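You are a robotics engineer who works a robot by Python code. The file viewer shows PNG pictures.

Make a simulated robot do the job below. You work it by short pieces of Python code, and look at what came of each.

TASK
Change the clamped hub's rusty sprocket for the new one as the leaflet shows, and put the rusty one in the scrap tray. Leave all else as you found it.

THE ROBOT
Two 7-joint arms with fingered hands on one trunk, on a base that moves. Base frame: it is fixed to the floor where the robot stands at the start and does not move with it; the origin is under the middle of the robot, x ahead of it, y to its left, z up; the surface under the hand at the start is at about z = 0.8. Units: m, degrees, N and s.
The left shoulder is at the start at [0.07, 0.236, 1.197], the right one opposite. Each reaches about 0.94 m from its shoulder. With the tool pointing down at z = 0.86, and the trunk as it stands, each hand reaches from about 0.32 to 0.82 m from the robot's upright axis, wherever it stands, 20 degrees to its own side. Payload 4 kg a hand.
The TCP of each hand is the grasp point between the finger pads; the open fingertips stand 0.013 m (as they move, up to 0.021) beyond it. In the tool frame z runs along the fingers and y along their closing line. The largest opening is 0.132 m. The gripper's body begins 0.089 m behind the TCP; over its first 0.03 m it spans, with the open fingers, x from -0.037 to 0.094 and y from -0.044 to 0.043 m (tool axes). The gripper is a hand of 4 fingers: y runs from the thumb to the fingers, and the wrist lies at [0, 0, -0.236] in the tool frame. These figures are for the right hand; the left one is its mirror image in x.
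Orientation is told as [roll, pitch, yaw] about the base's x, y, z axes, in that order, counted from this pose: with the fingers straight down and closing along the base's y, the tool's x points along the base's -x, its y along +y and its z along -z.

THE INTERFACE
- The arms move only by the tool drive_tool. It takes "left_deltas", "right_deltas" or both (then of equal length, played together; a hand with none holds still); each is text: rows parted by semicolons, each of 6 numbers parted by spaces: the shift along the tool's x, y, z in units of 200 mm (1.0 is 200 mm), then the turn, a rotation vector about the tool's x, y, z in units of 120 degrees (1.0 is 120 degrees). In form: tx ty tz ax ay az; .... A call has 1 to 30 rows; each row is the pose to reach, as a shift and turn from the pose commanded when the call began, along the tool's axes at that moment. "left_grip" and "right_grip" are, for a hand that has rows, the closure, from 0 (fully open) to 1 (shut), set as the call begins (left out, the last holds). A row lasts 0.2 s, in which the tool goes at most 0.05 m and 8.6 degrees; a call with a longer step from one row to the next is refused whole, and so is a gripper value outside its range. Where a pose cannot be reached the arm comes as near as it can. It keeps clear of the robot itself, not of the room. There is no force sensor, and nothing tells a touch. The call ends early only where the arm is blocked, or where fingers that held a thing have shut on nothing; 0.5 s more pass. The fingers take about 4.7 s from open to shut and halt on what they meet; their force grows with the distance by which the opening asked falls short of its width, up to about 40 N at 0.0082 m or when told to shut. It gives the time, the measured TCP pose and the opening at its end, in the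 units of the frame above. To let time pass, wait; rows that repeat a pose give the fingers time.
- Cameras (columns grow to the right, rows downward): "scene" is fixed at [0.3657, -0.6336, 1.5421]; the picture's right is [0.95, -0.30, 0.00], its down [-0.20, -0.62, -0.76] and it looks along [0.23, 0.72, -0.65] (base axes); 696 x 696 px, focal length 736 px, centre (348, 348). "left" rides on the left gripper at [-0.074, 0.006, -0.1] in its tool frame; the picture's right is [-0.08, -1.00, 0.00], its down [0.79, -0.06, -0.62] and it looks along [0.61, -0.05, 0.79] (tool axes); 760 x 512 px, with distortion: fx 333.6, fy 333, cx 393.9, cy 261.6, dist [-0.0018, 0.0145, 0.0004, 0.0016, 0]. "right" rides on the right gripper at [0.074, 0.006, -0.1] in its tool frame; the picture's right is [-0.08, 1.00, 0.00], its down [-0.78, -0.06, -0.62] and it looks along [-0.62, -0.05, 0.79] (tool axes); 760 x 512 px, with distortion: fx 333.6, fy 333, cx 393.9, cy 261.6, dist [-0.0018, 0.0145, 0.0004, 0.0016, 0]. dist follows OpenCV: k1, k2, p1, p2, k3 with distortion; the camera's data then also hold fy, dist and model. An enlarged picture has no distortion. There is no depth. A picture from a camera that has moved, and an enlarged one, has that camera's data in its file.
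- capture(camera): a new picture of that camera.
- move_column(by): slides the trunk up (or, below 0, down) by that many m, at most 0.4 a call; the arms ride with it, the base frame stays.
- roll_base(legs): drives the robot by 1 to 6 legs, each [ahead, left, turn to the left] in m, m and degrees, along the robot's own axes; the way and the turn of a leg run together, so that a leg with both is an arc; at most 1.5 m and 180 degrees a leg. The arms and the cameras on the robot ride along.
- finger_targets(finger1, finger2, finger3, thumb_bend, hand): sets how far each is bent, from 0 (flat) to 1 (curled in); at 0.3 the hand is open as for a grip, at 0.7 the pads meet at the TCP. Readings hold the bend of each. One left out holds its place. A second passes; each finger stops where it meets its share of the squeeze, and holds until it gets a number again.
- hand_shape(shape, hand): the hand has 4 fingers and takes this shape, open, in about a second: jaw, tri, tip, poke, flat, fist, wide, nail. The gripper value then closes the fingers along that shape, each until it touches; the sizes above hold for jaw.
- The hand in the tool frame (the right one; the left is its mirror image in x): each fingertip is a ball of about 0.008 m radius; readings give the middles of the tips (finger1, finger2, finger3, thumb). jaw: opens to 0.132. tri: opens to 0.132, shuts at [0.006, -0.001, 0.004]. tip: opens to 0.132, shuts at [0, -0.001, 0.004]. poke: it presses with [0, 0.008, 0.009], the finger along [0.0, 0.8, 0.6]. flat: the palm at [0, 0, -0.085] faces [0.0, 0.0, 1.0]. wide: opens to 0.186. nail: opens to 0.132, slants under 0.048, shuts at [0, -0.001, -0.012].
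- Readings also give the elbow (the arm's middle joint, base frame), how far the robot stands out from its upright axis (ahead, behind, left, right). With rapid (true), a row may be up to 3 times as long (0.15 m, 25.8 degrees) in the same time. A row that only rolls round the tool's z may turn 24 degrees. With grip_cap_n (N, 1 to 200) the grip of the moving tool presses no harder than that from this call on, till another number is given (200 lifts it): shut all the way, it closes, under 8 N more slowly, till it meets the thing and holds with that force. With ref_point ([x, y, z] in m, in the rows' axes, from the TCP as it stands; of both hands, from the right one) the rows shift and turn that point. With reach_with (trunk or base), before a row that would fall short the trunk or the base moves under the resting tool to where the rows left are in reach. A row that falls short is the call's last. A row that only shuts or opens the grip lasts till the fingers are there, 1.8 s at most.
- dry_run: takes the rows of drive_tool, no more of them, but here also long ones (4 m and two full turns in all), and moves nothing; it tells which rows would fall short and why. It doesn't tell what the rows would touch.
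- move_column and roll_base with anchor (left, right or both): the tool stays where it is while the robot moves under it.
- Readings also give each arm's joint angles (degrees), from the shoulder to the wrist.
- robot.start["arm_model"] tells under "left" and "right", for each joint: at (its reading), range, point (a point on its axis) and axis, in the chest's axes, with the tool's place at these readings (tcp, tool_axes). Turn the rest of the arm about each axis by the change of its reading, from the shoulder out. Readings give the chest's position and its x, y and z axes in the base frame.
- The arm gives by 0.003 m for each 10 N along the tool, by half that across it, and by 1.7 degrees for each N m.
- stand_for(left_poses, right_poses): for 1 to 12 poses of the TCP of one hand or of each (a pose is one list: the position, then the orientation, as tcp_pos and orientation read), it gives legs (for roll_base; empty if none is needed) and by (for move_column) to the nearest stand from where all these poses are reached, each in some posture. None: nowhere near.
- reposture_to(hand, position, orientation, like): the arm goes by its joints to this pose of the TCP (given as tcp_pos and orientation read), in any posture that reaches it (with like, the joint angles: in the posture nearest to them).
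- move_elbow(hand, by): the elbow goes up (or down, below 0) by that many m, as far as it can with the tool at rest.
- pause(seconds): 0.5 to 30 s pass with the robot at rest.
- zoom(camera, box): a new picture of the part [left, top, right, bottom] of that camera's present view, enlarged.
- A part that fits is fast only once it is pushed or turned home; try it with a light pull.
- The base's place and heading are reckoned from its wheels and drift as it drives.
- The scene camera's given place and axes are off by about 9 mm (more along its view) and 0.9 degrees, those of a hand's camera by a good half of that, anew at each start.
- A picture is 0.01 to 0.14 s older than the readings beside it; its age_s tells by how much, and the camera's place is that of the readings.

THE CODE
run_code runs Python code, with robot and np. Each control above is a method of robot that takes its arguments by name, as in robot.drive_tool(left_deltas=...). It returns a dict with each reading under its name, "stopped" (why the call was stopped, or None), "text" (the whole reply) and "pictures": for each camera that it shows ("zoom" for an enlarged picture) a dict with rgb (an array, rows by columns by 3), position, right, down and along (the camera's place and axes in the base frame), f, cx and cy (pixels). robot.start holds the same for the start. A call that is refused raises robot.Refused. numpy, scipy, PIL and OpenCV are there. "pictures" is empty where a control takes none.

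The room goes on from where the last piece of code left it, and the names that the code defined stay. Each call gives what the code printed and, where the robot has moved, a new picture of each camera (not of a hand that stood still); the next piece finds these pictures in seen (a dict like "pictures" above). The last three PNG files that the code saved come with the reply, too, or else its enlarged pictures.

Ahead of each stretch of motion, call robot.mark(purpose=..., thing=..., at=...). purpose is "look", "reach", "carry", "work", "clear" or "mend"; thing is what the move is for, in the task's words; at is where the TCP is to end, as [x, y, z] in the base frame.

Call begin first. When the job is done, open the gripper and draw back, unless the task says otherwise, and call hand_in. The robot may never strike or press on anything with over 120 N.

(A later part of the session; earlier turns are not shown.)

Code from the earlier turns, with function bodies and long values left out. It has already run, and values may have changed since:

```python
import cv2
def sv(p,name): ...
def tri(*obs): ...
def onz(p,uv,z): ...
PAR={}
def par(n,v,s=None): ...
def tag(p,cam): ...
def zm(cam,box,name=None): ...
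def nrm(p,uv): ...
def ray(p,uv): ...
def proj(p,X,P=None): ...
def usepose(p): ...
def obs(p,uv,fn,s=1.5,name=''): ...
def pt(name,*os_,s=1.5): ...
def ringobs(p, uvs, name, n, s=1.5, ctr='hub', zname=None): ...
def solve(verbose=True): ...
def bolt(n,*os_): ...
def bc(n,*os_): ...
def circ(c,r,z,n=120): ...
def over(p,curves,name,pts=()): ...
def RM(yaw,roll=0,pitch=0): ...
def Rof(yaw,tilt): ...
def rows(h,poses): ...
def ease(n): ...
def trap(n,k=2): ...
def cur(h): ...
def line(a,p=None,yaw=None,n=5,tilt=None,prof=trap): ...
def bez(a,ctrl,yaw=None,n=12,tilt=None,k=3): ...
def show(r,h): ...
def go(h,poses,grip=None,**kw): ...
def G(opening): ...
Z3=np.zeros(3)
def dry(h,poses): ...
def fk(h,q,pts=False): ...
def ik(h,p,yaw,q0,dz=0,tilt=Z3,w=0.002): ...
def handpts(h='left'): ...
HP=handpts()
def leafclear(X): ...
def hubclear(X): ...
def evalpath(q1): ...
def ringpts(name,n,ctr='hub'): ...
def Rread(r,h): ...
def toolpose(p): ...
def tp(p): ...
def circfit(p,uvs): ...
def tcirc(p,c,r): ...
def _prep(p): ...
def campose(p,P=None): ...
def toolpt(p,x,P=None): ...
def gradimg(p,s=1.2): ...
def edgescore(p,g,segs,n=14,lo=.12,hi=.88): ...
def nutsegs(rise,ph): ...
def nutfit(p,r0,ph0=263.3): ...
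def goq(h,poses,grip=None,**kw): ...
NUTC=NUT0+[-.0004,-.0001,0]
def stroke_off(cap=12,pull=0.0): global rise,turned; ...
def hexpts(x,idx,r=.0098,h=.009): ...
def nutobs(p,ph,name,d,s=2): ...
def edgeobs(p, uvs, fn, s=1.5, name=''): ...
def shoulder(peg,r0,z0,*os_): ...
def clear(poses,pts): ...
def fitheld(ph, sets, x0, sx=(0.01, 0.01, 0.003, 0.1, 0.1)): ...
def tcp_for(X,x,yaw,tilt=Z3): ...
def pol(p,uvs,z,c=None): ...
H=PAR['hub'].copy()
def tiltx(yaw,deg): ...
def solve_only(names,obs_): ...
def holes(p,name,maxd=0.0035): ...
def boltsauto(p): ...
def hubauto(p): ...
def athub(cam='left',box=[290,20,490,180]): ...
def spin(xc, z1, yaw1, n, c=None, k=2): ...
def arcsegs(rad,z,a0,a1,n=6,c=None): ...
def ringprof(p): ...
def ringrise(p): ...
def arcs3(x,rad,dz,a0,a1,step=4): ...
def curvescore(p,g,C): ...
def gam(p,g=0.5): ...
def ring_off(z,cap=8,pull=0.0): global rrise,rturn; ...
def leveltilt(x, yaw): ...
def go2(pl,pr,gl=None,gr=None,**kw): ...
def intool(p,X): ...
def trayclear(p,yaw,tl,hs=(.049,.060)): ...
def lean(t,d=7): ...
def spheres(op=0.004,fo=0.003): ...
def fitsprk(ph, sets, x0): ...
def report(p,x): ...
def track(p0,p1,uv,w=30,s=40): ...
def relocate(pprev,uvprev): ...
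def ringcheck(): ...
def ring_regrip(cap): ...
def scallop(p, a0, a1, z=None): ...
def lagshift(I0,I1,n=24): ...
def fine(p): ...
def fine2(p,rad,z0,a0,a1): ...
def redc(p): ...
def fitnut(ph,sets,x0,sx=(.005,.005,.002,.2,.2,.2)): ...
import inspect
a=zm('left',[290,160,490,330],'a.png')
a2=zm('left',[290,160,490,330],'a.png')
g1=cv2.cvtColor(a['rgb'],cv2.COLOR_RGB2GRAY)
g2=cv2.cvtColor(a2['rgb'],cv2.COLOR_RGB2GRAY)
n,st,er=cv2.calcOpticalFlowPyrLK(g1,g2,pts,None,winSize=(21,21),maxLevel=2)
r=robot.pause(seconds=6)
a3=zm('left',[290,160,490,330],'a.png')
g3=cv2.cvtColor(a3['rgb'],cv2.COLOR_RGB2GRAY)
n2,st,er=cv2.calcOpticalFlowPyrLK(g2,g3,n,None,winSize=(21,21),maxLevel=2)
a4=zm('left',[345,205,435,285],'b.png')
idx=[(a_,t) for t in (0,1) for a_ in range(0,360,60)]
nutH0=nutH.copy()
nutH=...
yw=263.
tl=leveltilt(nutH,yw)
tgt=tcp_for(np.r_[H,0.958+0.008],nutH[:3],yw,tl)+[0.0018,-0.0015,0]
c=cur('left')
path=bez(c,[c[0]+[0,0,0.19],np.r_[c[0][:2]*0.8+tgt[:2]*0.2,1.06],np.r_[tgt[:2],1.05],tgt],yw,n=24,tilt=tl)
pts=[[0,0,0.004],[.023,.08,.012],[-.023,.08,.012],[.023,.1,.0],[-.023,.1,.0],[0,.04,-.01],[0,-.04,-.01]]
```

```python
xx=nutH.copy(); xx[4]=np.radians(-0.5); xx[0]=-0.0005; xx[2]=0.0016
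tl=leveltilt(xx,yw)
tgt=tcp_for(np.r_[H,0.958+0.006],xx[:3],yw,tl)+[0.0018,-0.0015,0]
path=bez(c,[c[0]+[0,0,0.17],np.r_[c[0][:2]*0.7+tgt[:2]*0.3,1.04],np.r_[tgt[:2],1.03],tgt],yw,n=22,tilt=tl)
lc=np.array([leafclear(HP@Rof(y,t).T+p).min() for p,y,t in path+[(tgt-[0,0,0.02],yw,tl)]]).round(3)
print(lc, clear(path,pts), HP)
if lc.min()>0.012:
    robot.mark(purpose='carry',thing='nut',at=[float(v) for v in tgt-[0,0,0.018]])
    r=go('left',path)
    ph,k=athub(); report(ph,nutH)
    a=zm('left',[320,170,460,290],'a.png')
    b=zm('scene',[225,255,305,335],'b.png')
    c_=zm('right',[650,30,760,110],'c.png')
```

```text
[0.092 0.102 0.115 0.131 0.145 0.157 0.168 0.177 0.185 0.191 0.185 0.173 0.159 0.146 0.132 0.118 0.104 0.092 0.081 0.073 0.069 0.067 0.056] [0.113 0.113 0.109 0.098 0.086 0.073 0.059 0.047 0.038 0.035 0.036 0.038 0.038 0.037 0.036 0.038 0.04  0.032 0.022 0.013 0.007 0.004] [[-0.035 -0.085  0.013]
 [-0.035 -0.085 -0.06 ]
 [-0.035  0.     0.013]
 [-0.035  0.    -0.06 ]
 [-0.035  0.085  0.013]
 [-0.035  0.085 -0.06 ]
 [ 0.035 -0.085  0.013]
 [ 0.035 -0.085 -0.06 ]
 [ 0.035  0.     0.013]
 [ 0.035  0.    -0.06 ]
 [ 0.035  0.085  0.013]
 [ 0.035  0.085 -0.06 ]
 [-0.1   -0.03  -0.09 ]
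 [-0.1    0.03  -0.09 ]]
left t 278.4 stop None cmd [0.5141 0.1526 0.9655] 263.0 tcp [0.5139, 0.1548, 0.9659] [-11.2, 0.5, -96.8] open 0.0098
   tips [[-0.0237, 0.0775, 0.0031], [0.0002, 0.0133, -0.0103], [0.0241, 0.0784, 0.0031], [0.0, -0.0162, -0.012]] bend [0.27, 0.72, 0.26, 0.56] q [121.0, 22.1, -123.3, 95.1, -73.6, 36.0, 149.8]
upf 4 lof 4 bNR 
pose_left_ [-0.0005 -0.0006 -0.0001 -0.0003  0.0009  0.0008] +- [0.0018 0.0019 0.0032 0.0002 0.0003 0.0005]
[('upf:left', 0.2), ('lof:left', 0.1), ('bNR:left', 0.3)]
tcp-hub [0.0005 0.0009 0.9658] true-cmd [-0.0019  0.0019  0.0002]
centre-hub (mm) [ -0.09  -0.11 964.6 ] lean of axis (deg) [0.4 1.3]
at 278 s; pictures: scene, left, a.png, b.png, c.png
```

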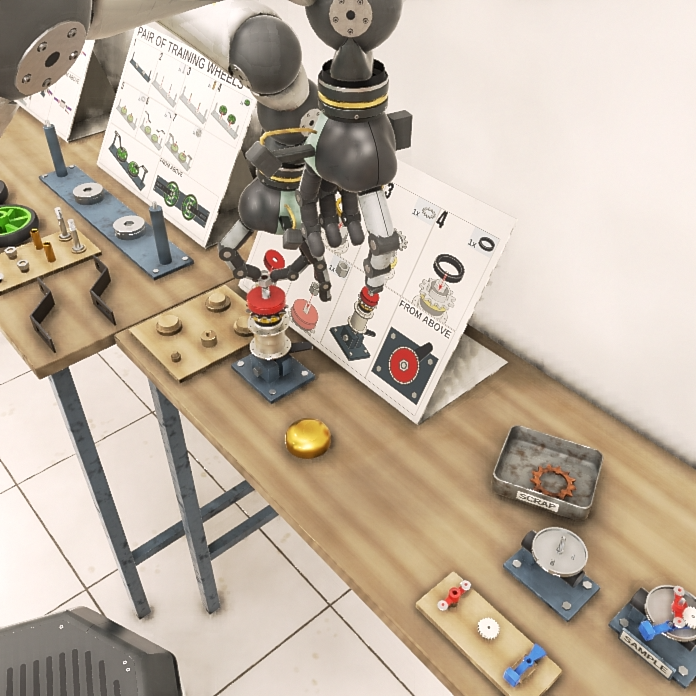

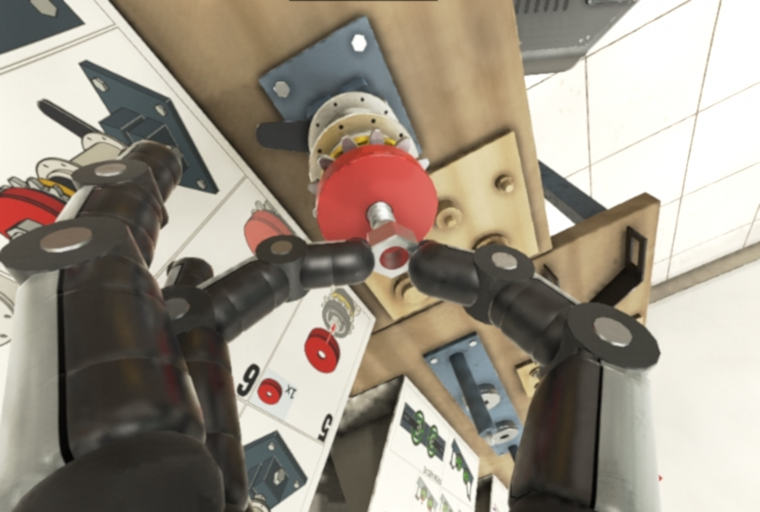

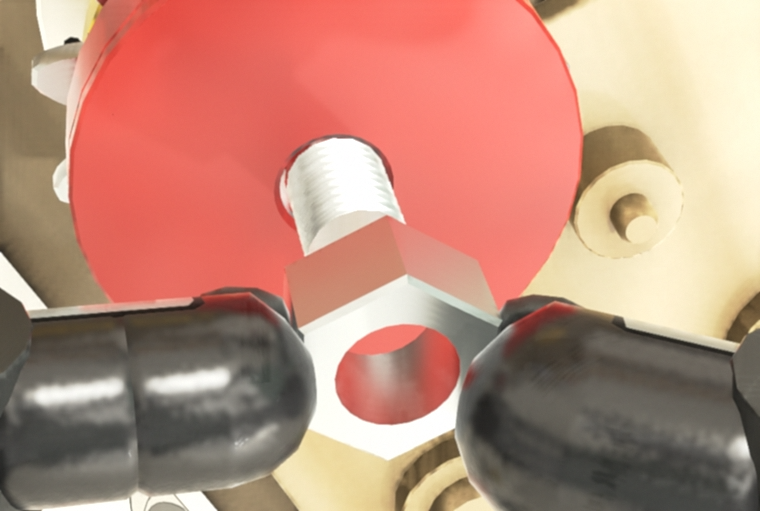

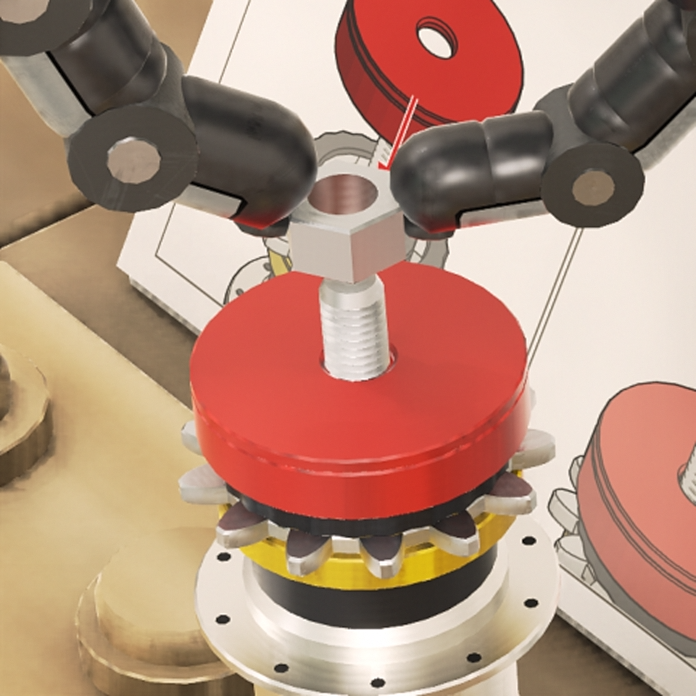

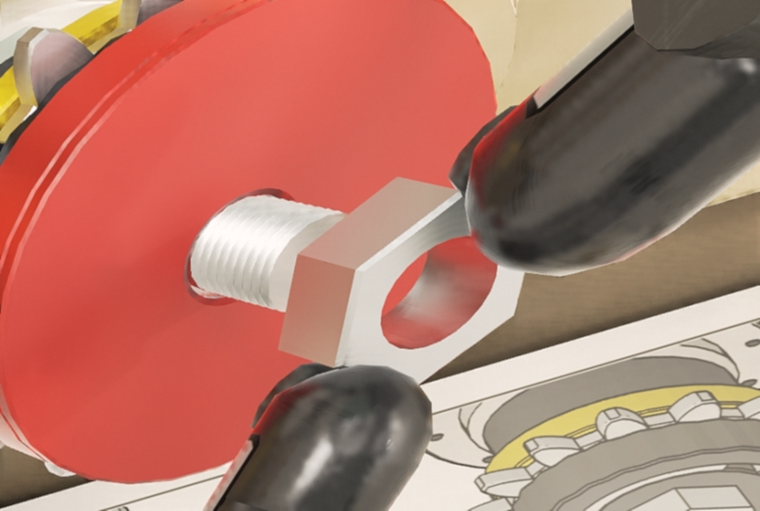

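```python
x2=fitnut(ph,[(a,{(180,0):(388,215),(120,0):(284,268),(240,0):(477,259),(180,1):(408,277),(120,1):(300,330),(240,1):(502,322),(0,1):(389,461)},1.0),
 (b,{(180,0):(352,284),(240,0):(293,269),(120,0):(405,257),(180,1):(349,231),(240,1):(289,218)},1.0),
 (c_,{(240,0):(397,177),(180,0):(298,252),(120,0):(278,349),(180,1):(360,269),(120,1):(340,367),(240,1):(460,191)},2.0)],nutH,sx=(.003,.005,.002,.2,.2,.2))
report(ph,x2)
for p_,nm in((b,'scene'),(c_,'right'),(a,'left')):
    print(nm,proj(p_,np.array([np.r_[H,0.9432],np.r_[H,0.958],np.r_[H,0.9646],np.r_[H,0.9736]])).round(1).tolist())
print(nutfit(b,0.0214,262))
```

```text
nut [-0.0012 -0.0002  0.0013] [-10.6  -1.2   0.1] rms 3.47
centre-hub (mm) [ -0.11  -0.26 964.48] lean of axis (deg) [0.6 0.7]
scene [[357.7, 356.7], [351.0, 279.4], [348.0, 244.3], [343.8, 196.1]]
right [[260.4, 248.3], [350.3, 270.6], [393.4, 281.2], [455.4, 296.5]]
left [[337.1, 187.9], [363.8, 269.9], [377.2, 311.2], [397.4, 373.2]]
(np.float64(0.021294070434570312), np.float64(261.24830627441406), np.float64(19.727311367280638))
at 278 s; pictures: none, as the robot has not moved
```

```python
nutH=x2
c=cur('left'); p1=c[0]+[0.0001,0.0001,-0.0185]
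robot.mark(purpose='carry',thing='nut',at=[float(v) for v in p1])
r=go('left',line(c,p1,n=8))
ph,k=athub(); report(ph,nutH)
a=zm('left',[320,170,460,290],'a.png')
b=zm('scene',[225,255,305,335],'b.png')
c_=zm('right',[650,30,760,110],'c.png')
print(nutfit(b,0.003,262))
```

```text
left t 280.0 stop None cmd [0.5142 0.1527 0.947 ] 263.0 tcp [0.5132, 0.1531, 0.9496] [-11.1, 0.4, -96.9] open 0.0098
   tips [[-0.0237, 0.0775, 0.0031], [-0.0001, 0.0133, -0.0113], [0.0241, 0.0784, 0.0031], [0.0, -0.0162, -0.012]] bend [0.27, 0.73, 0.26, 0.56] q [119.8, 21.9, -124.6, 95.5, -71.3, 34.7, 150.8]
upf 4 lof 4 bNR 
pose_left_ [-0.0003  0.0003 -0.0015  0.0001  0.0002  0.0003] +- [0.0018 0.0018 0.0031 0.0001 0.0002 0.0004]
[('upf:left', 0.2), ('lof:left', 0.1), ('bNR:left', 0.2)]
tcp-hub [0.0008 0.0008 0.9489] true-cmd [-0.0017  0.0018  0.0019]
centre-hub (mm) [  0.24  -0.32 947.63] lean of axis (deg) [0.6 0.6]
(np.float64(0.003041033554077149), np.float64(262.1530075073242), np.float64(21.858259792533154))
at 280 s; pictures: scene, left, a.png, b.png, c.png
```

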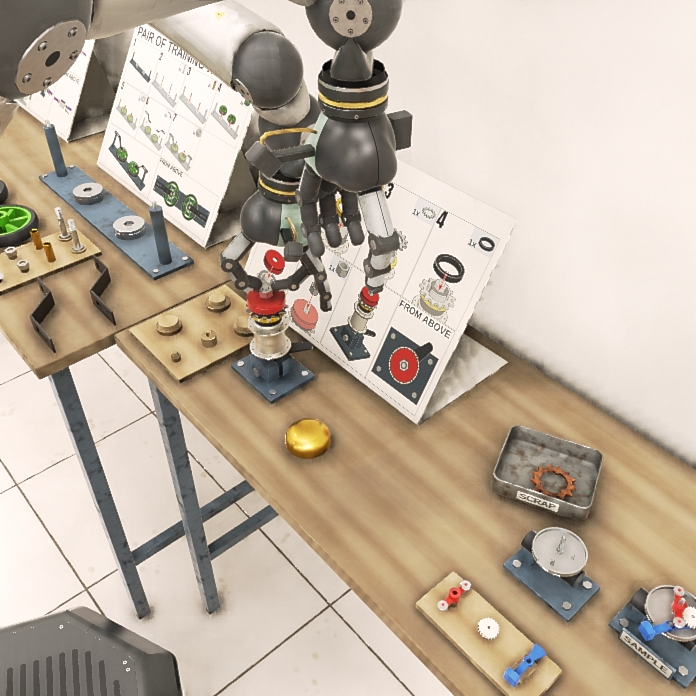

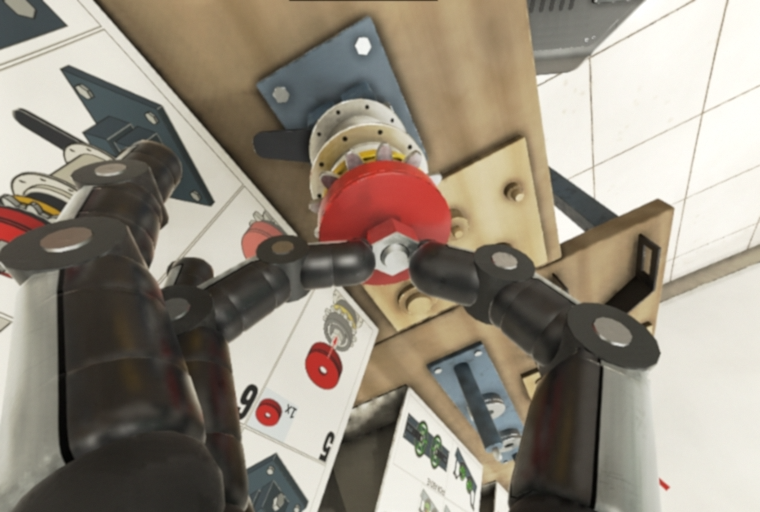

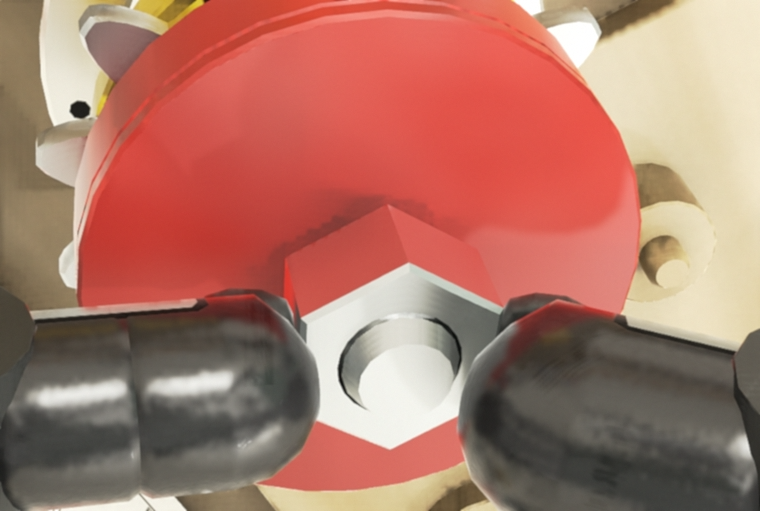

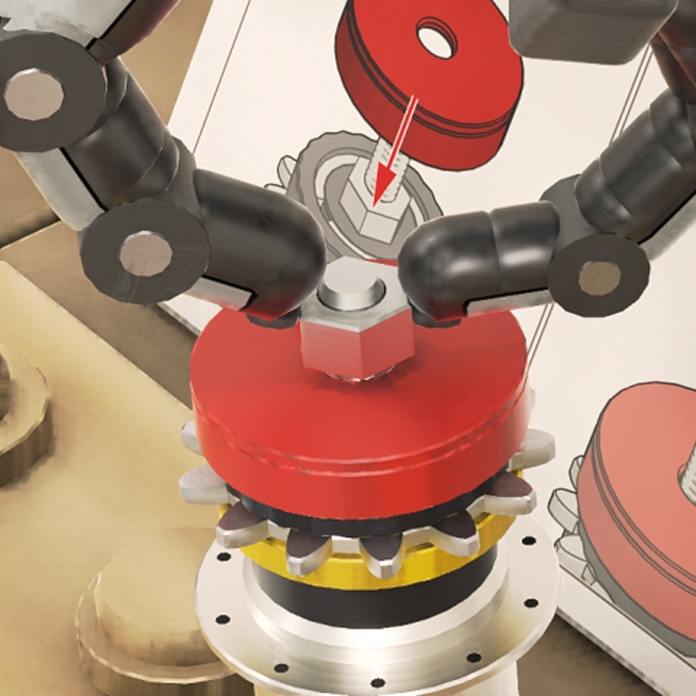

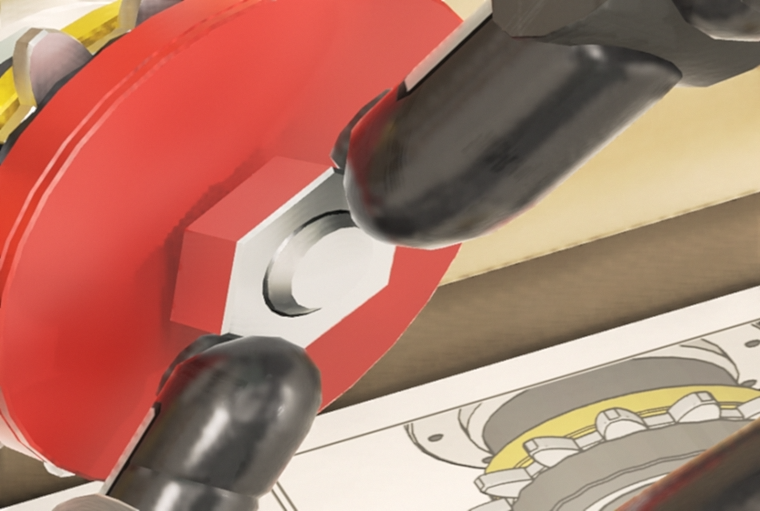

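```python
c=cur('left'); p1=NUTC+[0.0003,-0.0004,0.0030]
robot.mark(purpose='reach',thing='nut',at=[float(v) for v in p1])
r=go('left',[c]+line(c,p1,263.,n=5,tilt=Z3),G(0.024),grip_cap_n=12)
ph,k=athub()
a=zm('left',[320,170,460,290],'a.png')
b=zm('scene',[225,255,305,335],'b.png')
print(nutfit(b,0.003,262))
```

```text
left t 282.6 stop None cmd [0.513  0.1529 0.9454] 263.0 tcp [0.5126, 0.1532, 0.9459] [-0.4, -0.1, -96.8] open 0.0242
   tips [[-0.0238, 0.1041, -0.0131], [0.0001, 0.0204, -0.0114], [0.0225, 0.0993, -0.0101], [0.0001, -0.0219, -0.0129]] bend [0.01, 0.68, 0.03, 0.51] q [121.2, 28.8, -121.7, 107.7, -67.0, 21.2, 158.8]
upf 4 lof 4 bNR 
pose_left_ [-0.0005 -0.0006  0.0012  0.0006  0.0008  0.0008] +- [0.0018 0.0018 0.0031 0.0001 0.0002 0.0005]
[('upf:left', 0.2), ('lof:left', 0.1), ('bNR:left', 0.3)]
tcp-hub [-0.0004  0.0006  0.9455] true-cmd [-0.0017  0.0014  0.0002]
(np.float64(0.002979060098528862), np.float64(262.55020140111446), np.float64(21.787102791425625))
at 283 s; pictures: scene, left, a.png, b.png
```

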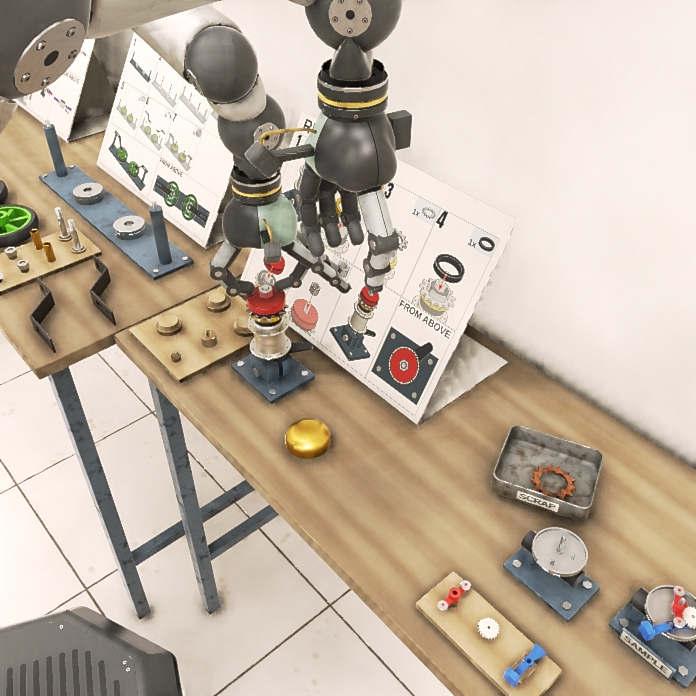

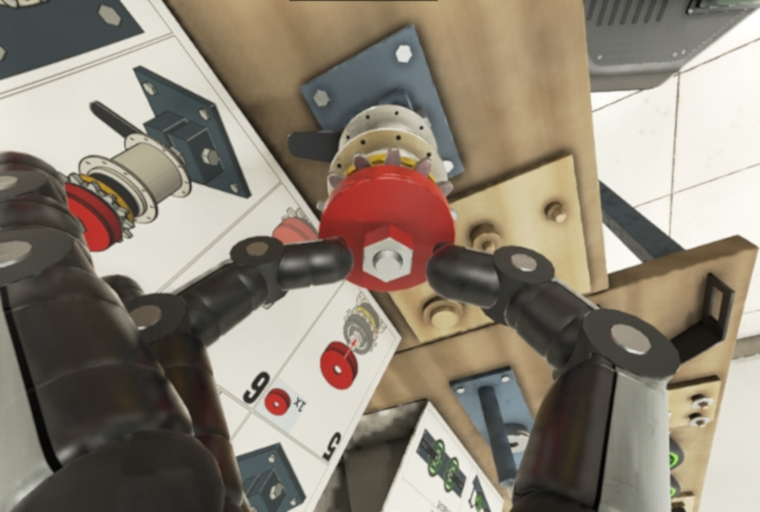

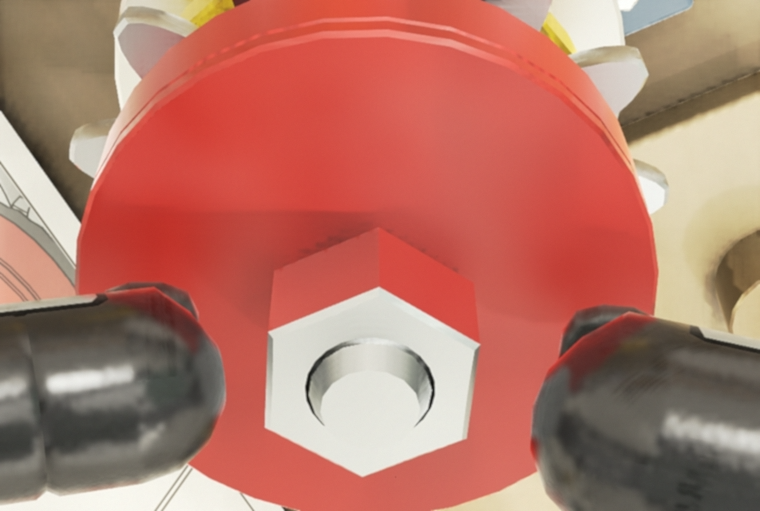

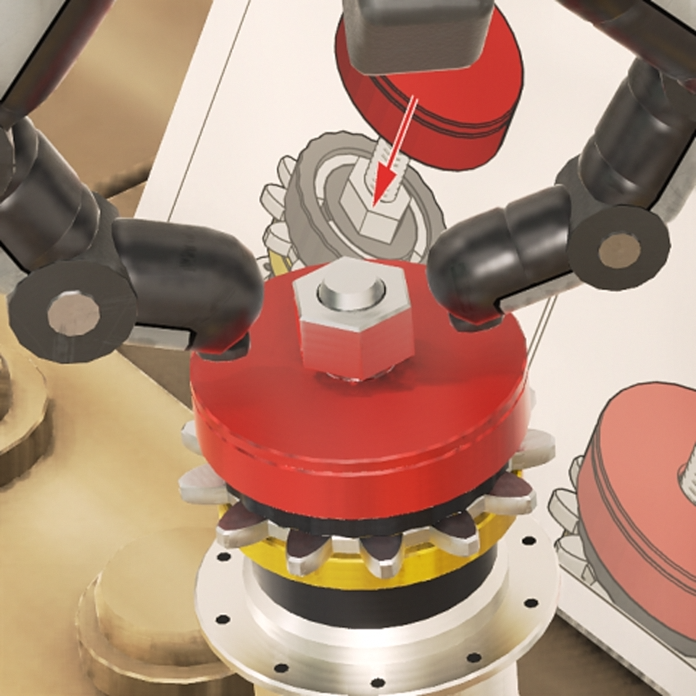

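```python
def nutstroke(rise0,y1=-37.,back=263.,cap=12):
    c=cur('left'); rise1=max(rise0-(c[1]-y1)/360*0.001,0)
    p1=NUTC+[0.0002,0,rise1]
    robot.mark(purpose='work',thing='nut',at=[float(v) for v in p1])
    n=max(4,int(np.ceil(abs(c[1]-y1)/23.2))+2)
    r=go('left',[c]+line(c,p1,y1,n=n),1.0,grip_cap_n=cap)
    a=zm('left',[320,170,460,290],'a.png')
    if back is not None:
        c=cur('left'); n=max(4,int(np.ceil(abs(back-y1)/23.2))+2)
        r=go('left',[c]+line(c,NUTC+[0.0003,-0.0004,rise1],back,n=n),G(0.024))
        b=zm('scene',[225,255,305,335],'b.png'); a2=zm('left',[320,170,460,290],'c.png')
        res=nutfit(b,rise1,262); print('rise,phase,score',res); return res
res=nutstroke(0.003)
```

```text
left t 287.0 stop None cmd [0.5129 0.1533 0.9445] -37.0 tcp [0.5132, 0.1556, 0.9461] [0.0, 0.1, -37.2] open 0.0117
   tips [[-0.0229, 0.0781, 0.0044], [0.0001, 0.0138, -0.0115], [0.023, 0.0784, 0.0043], [-0.001, -0.0148, -0.0136]] bend [0.27, 0.72, 0.27, 0.9] q [124.3, 27.2, -126.0, 108.3, -62.8, 22.7, -140.3]
left t 291.4 stop None cmd [0.513  0.1529 0.9445] 263.0 tcp [0.5126, 0.1549, 0.945] [-0.3, -0.1, -96.9] open 0.0245
   tips [[-0.0229, 0.1014, -0.0101], [-0.0001, 0.02, -0.0102], [0.0238, 0.1029, -0.0126], [0.0004, -0.0221, -0.0126]] bend [0.02, 0.68, 0.0, 0.51] q [116.7, 30.8, -115.4, 106.9, -72.7, 18.7, 157.0]
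rise,phase,score (np.float64(0.0021232182184855145), np.float64(262.41151332855225), np.float64(23.463235839720763))
at 291 s; pictures: scene, a.png, b.png, c.png
```

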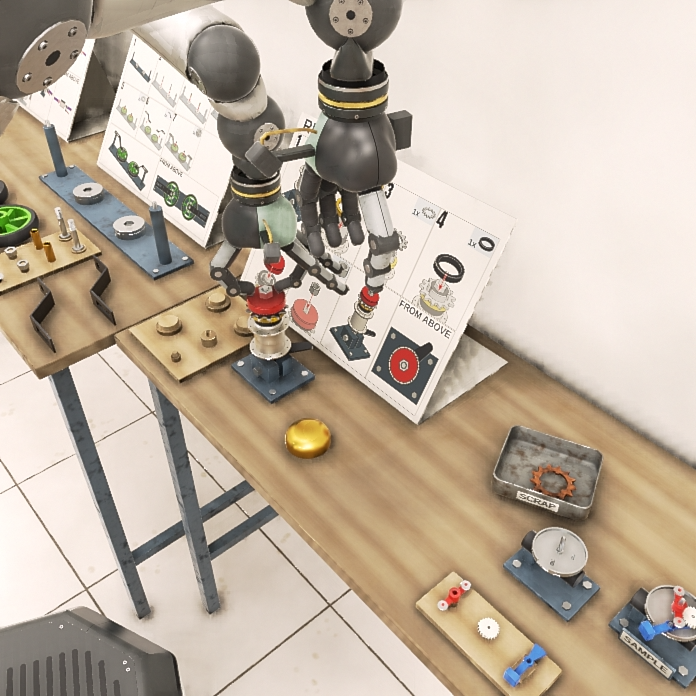

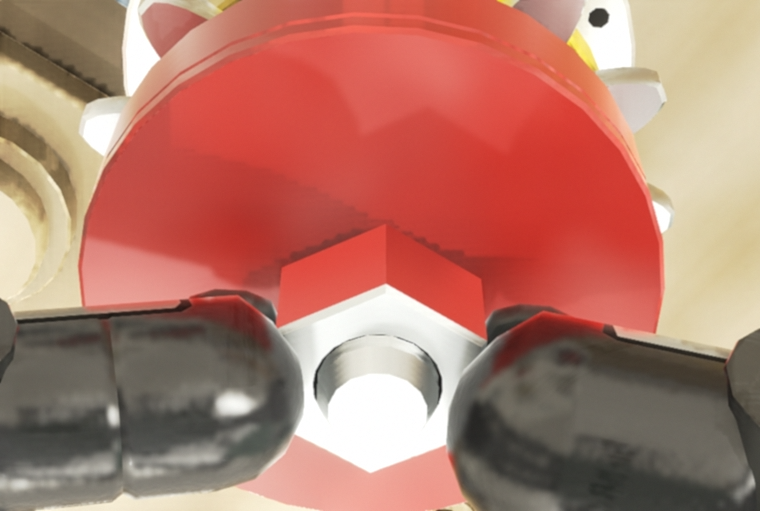

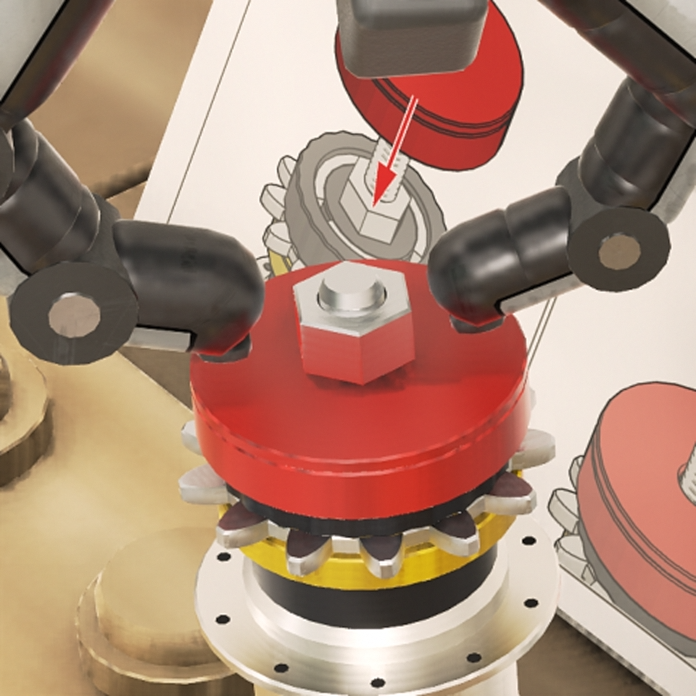

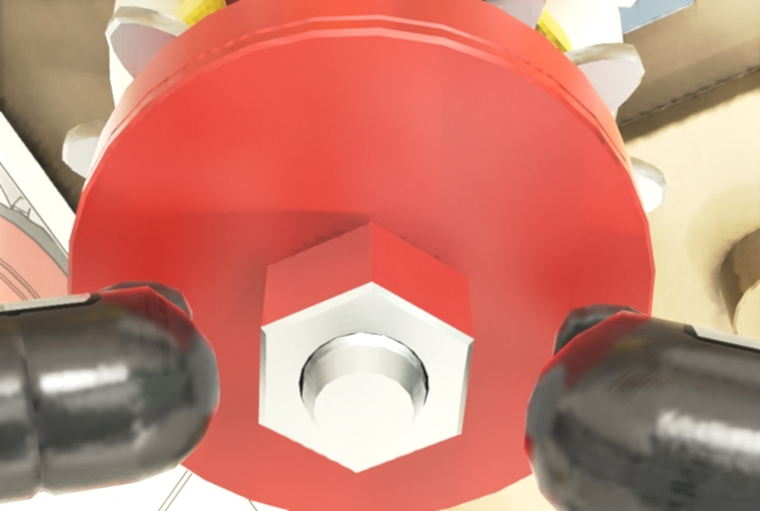

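```python
res=nutstroke(0.00215)
if abs(res[0]-0.0013)<0.0003 and abs(res[1]-262)<6:
    res=nutstroke(0.00132)
```

```text
left t 295.9 stop None cmd [0.5129 0.1533 0.9437] -37.0 tcp [0.5131, 0.1547, 0.945] [-0.2, 0.2, -36.9] open 0.0119
   tips [[-0.023, 0.0783, 0.0034], [0.0004, 0.0133, -0.0115], [0.0227, 0.078, 0.0036], [0.0002, -0.0159, -0.0131]] bend [0.26, 0.72, 0.26, 0.56] q [124.4, 27.1, -126.4, 108.1, -62.6, 23.1, -140.1]
left t 300.3 stop None cmd [0.513  0.1529 0.9437] 263.0 tcp [0.5113, 0.1541, 0.9441] [-0.2, -0.2, -96.7] open 0.0249
   tips [[-0.0231, 0.1004, -0.0105], [-0.0003, 0.0196, -0.0111], [0.0229, 0.102, -0.012], [-0.0002, -0.0216, -0.0121]] bend [0.02, 0.68, 0.01, 0.52] q [117.7, 30.5, -116.6, 107.1, -71.6, 19.2, 157.5]
rise,phase,score (np.float64(0.0013051437417666125), np.float64(263.3871938586235), np.float64(23.33091185998987))
left t 304.7 stop None cmd [0.5129 0.1533 0.9428] -37.0 tcp [0.5128, 0.1555, 0.9458] [-0.4, 0.2, -37.1] open 0.0108
   tips [[-0.0232, 0.0786, 0.0033], [0.0, 0.0128, -0.0116], [0.0226, 0.0789, 0.0042], [0.0, -0.0162, -0.0132]] bend [0.26, 0.72, 0.25, 0.55] q [124.4, 27.1, -126.7, 108.1, -62.1, 23.1, -140.4]
left t 309.2 stop None cmd [0.513  0.1529 0.9428] 263.0 tcp [0.5121, 0.1543, 0.9433] [-0.3, -0.1, -96.9] open 0.0243
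   tips [[-0.0226, 0.1019, -0.0121], [0.0002, 0.0198, -0.0108], [0.0235, 0.1021, -0.012], [0.0002, -0.0223, -0.0121]] bend [0.01, 0.68, 0.0, 0.52] q [117.3, 30.5, -116.7, 106.9, -71.6, 19.0, 157.3]
rise,phase,score (np.float64(0.000467396949927013), np.float64(262.83512181043625), np.float64(23.347803255216384))
at 309 s; pictures: scene, a.png, b.png, c.png
```

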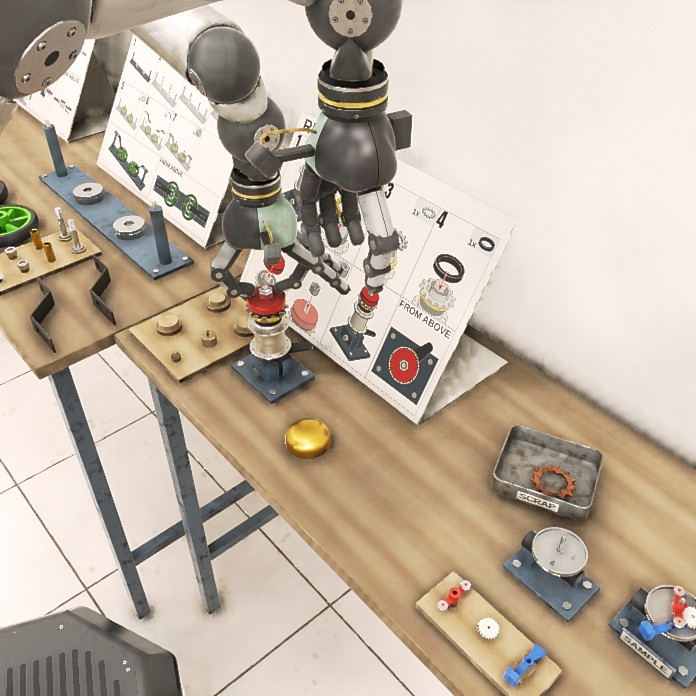

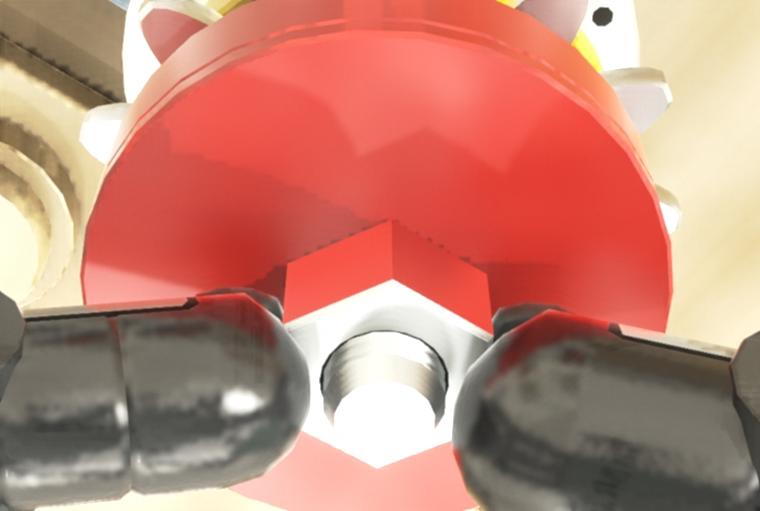

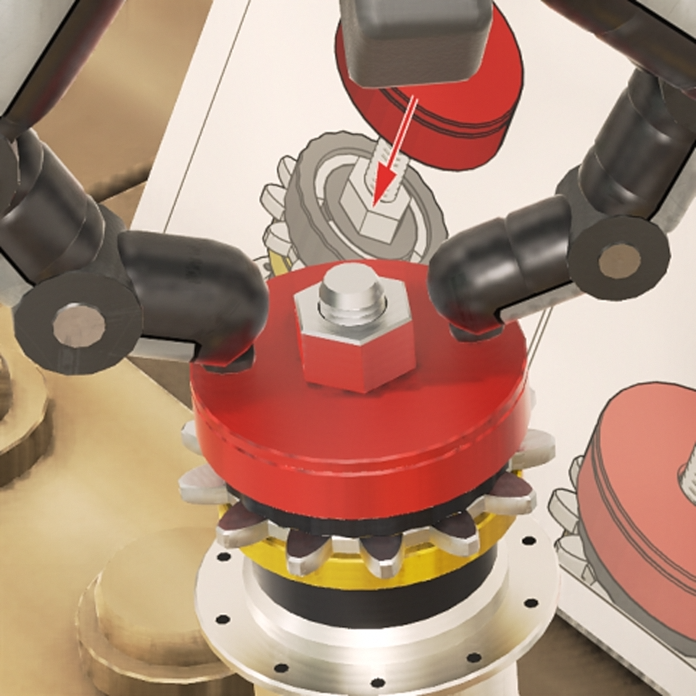

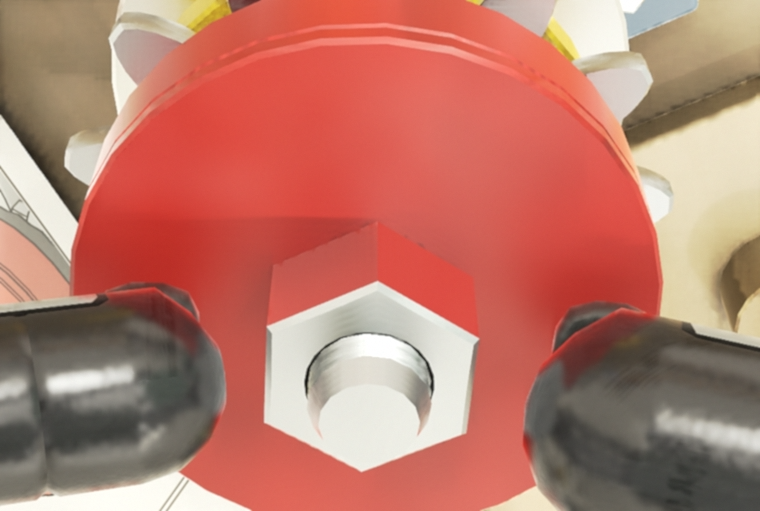

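```python
c=cur('left'); p1=NUTC+[0.0004,0.0002,0.0005]
robot.mark(purpose='work',thing='nut',at=[float(v) for v in p1])
r=go('left',[c]+line(c,p1,68.,n=12),1.0,grip_cap_n=18)
ph,k=athub(); print(tp(ph))
a=zm('left',[320,170,460,290],'a.png')
b=zm('scene',[225,255,305,335],'b.png')
c_=zm('right',[650,30,760,110],'c.png')
print(nutfit(b,0.0,255))
```

```text
left t 313.0 stop None cmd [0.5131 0.1535 0.9429] 68.0 tcp [0.5119, 0.1541, 0.9442] [0.3, 0.5, 68.1] open 0.0106
   tips [[-0.0228, 0.0793, 0.0039], [0.0001, 0.0126, -0.0106], [0.0229, 0.0865, 0.0], [0.0, -0.0147, -0.0132]] bend [0.25, 0.72, 0.16, 0.56] q [123.7, 27.4, -125.7, 108.0, -63.0, 22.8, -35.3]
upf 3 lof 3 bNL bFL 
pose_left_ [ 0.0008  0.0009  0.0093 -0.0003 -0.0006  0.0001] +- [0.0018 0.0018 0.0036 0.0002 0.0002 0.0005]
[('upf:left', 0.2), ('lof:left', 0.3), ('bNL:left', 0.5), ('bFL:left', 0.2)]
tcp-hub [-0.001  -0.0011  0.9435] true-cmd [-0.0024 -0.0009  0.0006]
(array([0.5111, 0.1531, 0.9434]), array([ 0.28,  0.39, 68.18]))
(np.float64(-6.440709829330356e-05), np.float64(247.88027215003967), np.float64(22.26811382676269))
at 313 s; pictures: scene, left, a.png, b.png, c.png
```

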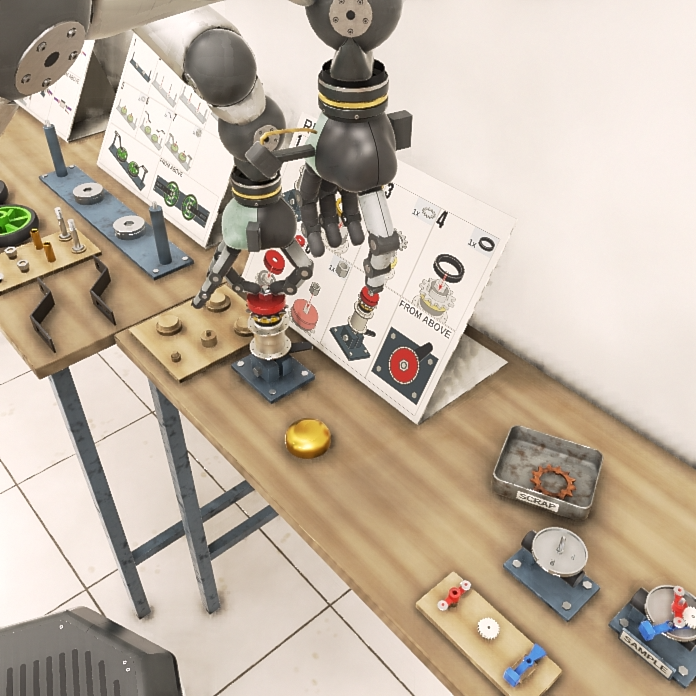

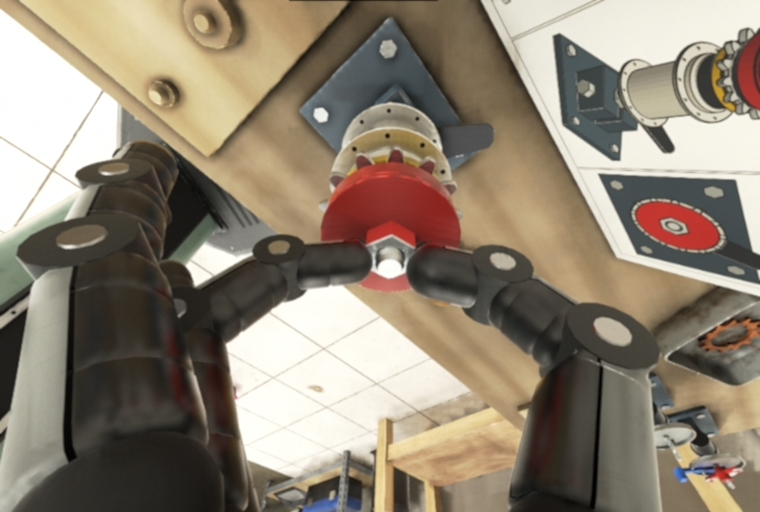

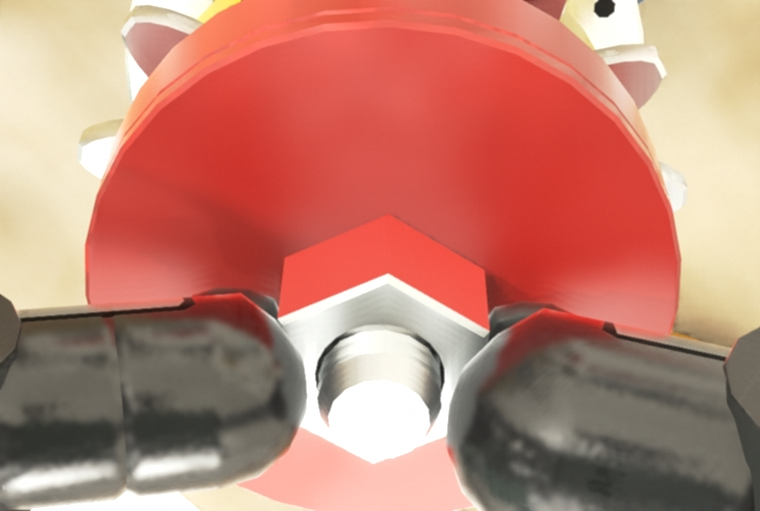

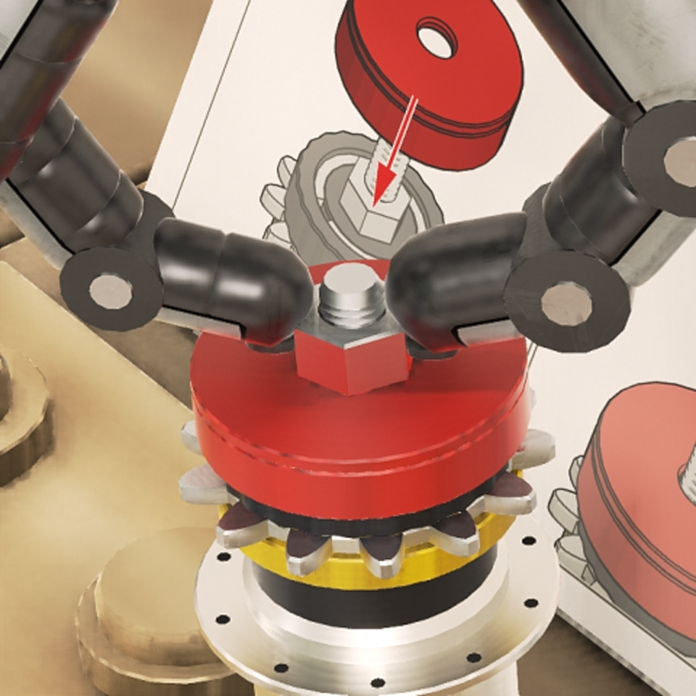

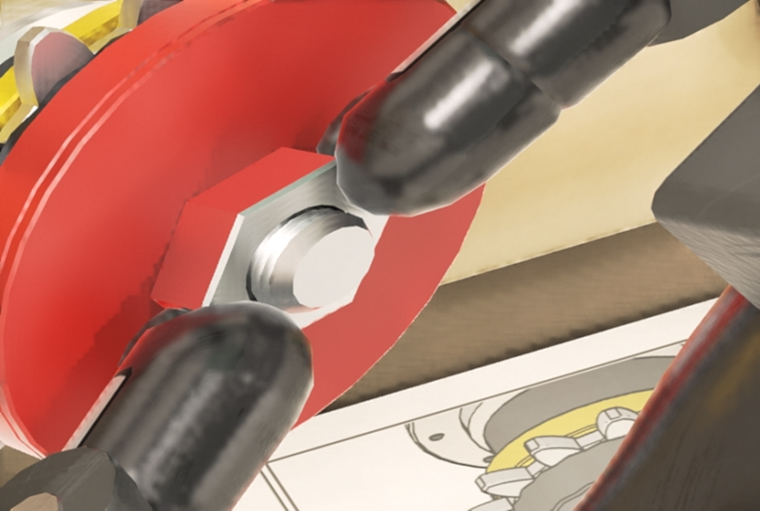

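```python
def nutphase(p):
    g=gradimg(p)
    def segs(rise,ph):
        an=np.radians(ph+np.arange(0,420,60)); T=np.c_[H[0]+.0098*np.cos(an),H[1]+.0098*np.sin(an),np.full(7,PAR['nutT'][1]+rise)]
        return [(T[i],T[i+1]) for i in range(6)]
    best=max((edgescore(p,g,segs(rz,ph)),rz,ph) for rz in np.arange(-.001,.0011,.0002) for ph in np.arange(0,60,1.))
    return best
c=cur('left')
r=go('left',line(c,None,23.,n=5))
ph,k=athub(); print(tp(ph))
a=zm('left',[320,170,460,290],'a.png')
b=zm('scene',[225,255,305,335],'b.png')
c_=zm('right',[650,30,760,110],'c.png')
print(nutphase(a),nutphase(b),nutphase(c_))
```

```text
left t 314.4 stop None cmd [0.5131 0.1535 0.9429] 23.0 tcp [0.5121, 0.1537, 0.944] [0.2, 0.4, 23.4] open 0.0106
   tips [[-0.0228, 0.0793, 0.0039], [0.0001, 0.0126, -0.0106], [0.0229, 0.0865, 0.0], [0.0, -0.0165, -0.0128]] bend [0.25, 0.72, 0.16, 0.55] q [125.0, 26.8, -127.3, 108.4, -61.5, 23.3, -79.4]
upf 3 lof 5 bFL bFR 
pose_left_ [ 0.0033 -0.0001  0.0046 -0.0009 -0.0005 -0.0002] +- [0.0019 0.0018 0.003  0.0002 0.0002 0.0005]
[('upf:left', 0.6), ('lof:left', 4.2), ('bFL:left', 0.5), ('bFR:left', 1.4)]
tcp-hub [-0.0021 -0.0002  0.9427] true-cmd [-0.0034 -0.     -0.0002]
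(array([0.5106, 0.154 , 0.9429]), array([ 0.01,  0.3 , 23.36]))
(np.float64(31.64369624490611), np.float64(-0.0008), np.float64(29.0)) (np.float64(17.6464458971554), np.float64(-0.0002000000000000001), np.float64(27.0)) (np.float64(15.2696321565931), np.float64(-0.0006000000000000001), np.float64(28.0))
at 314 s; pictures: scene, left, a.png, b.png, c.png
```

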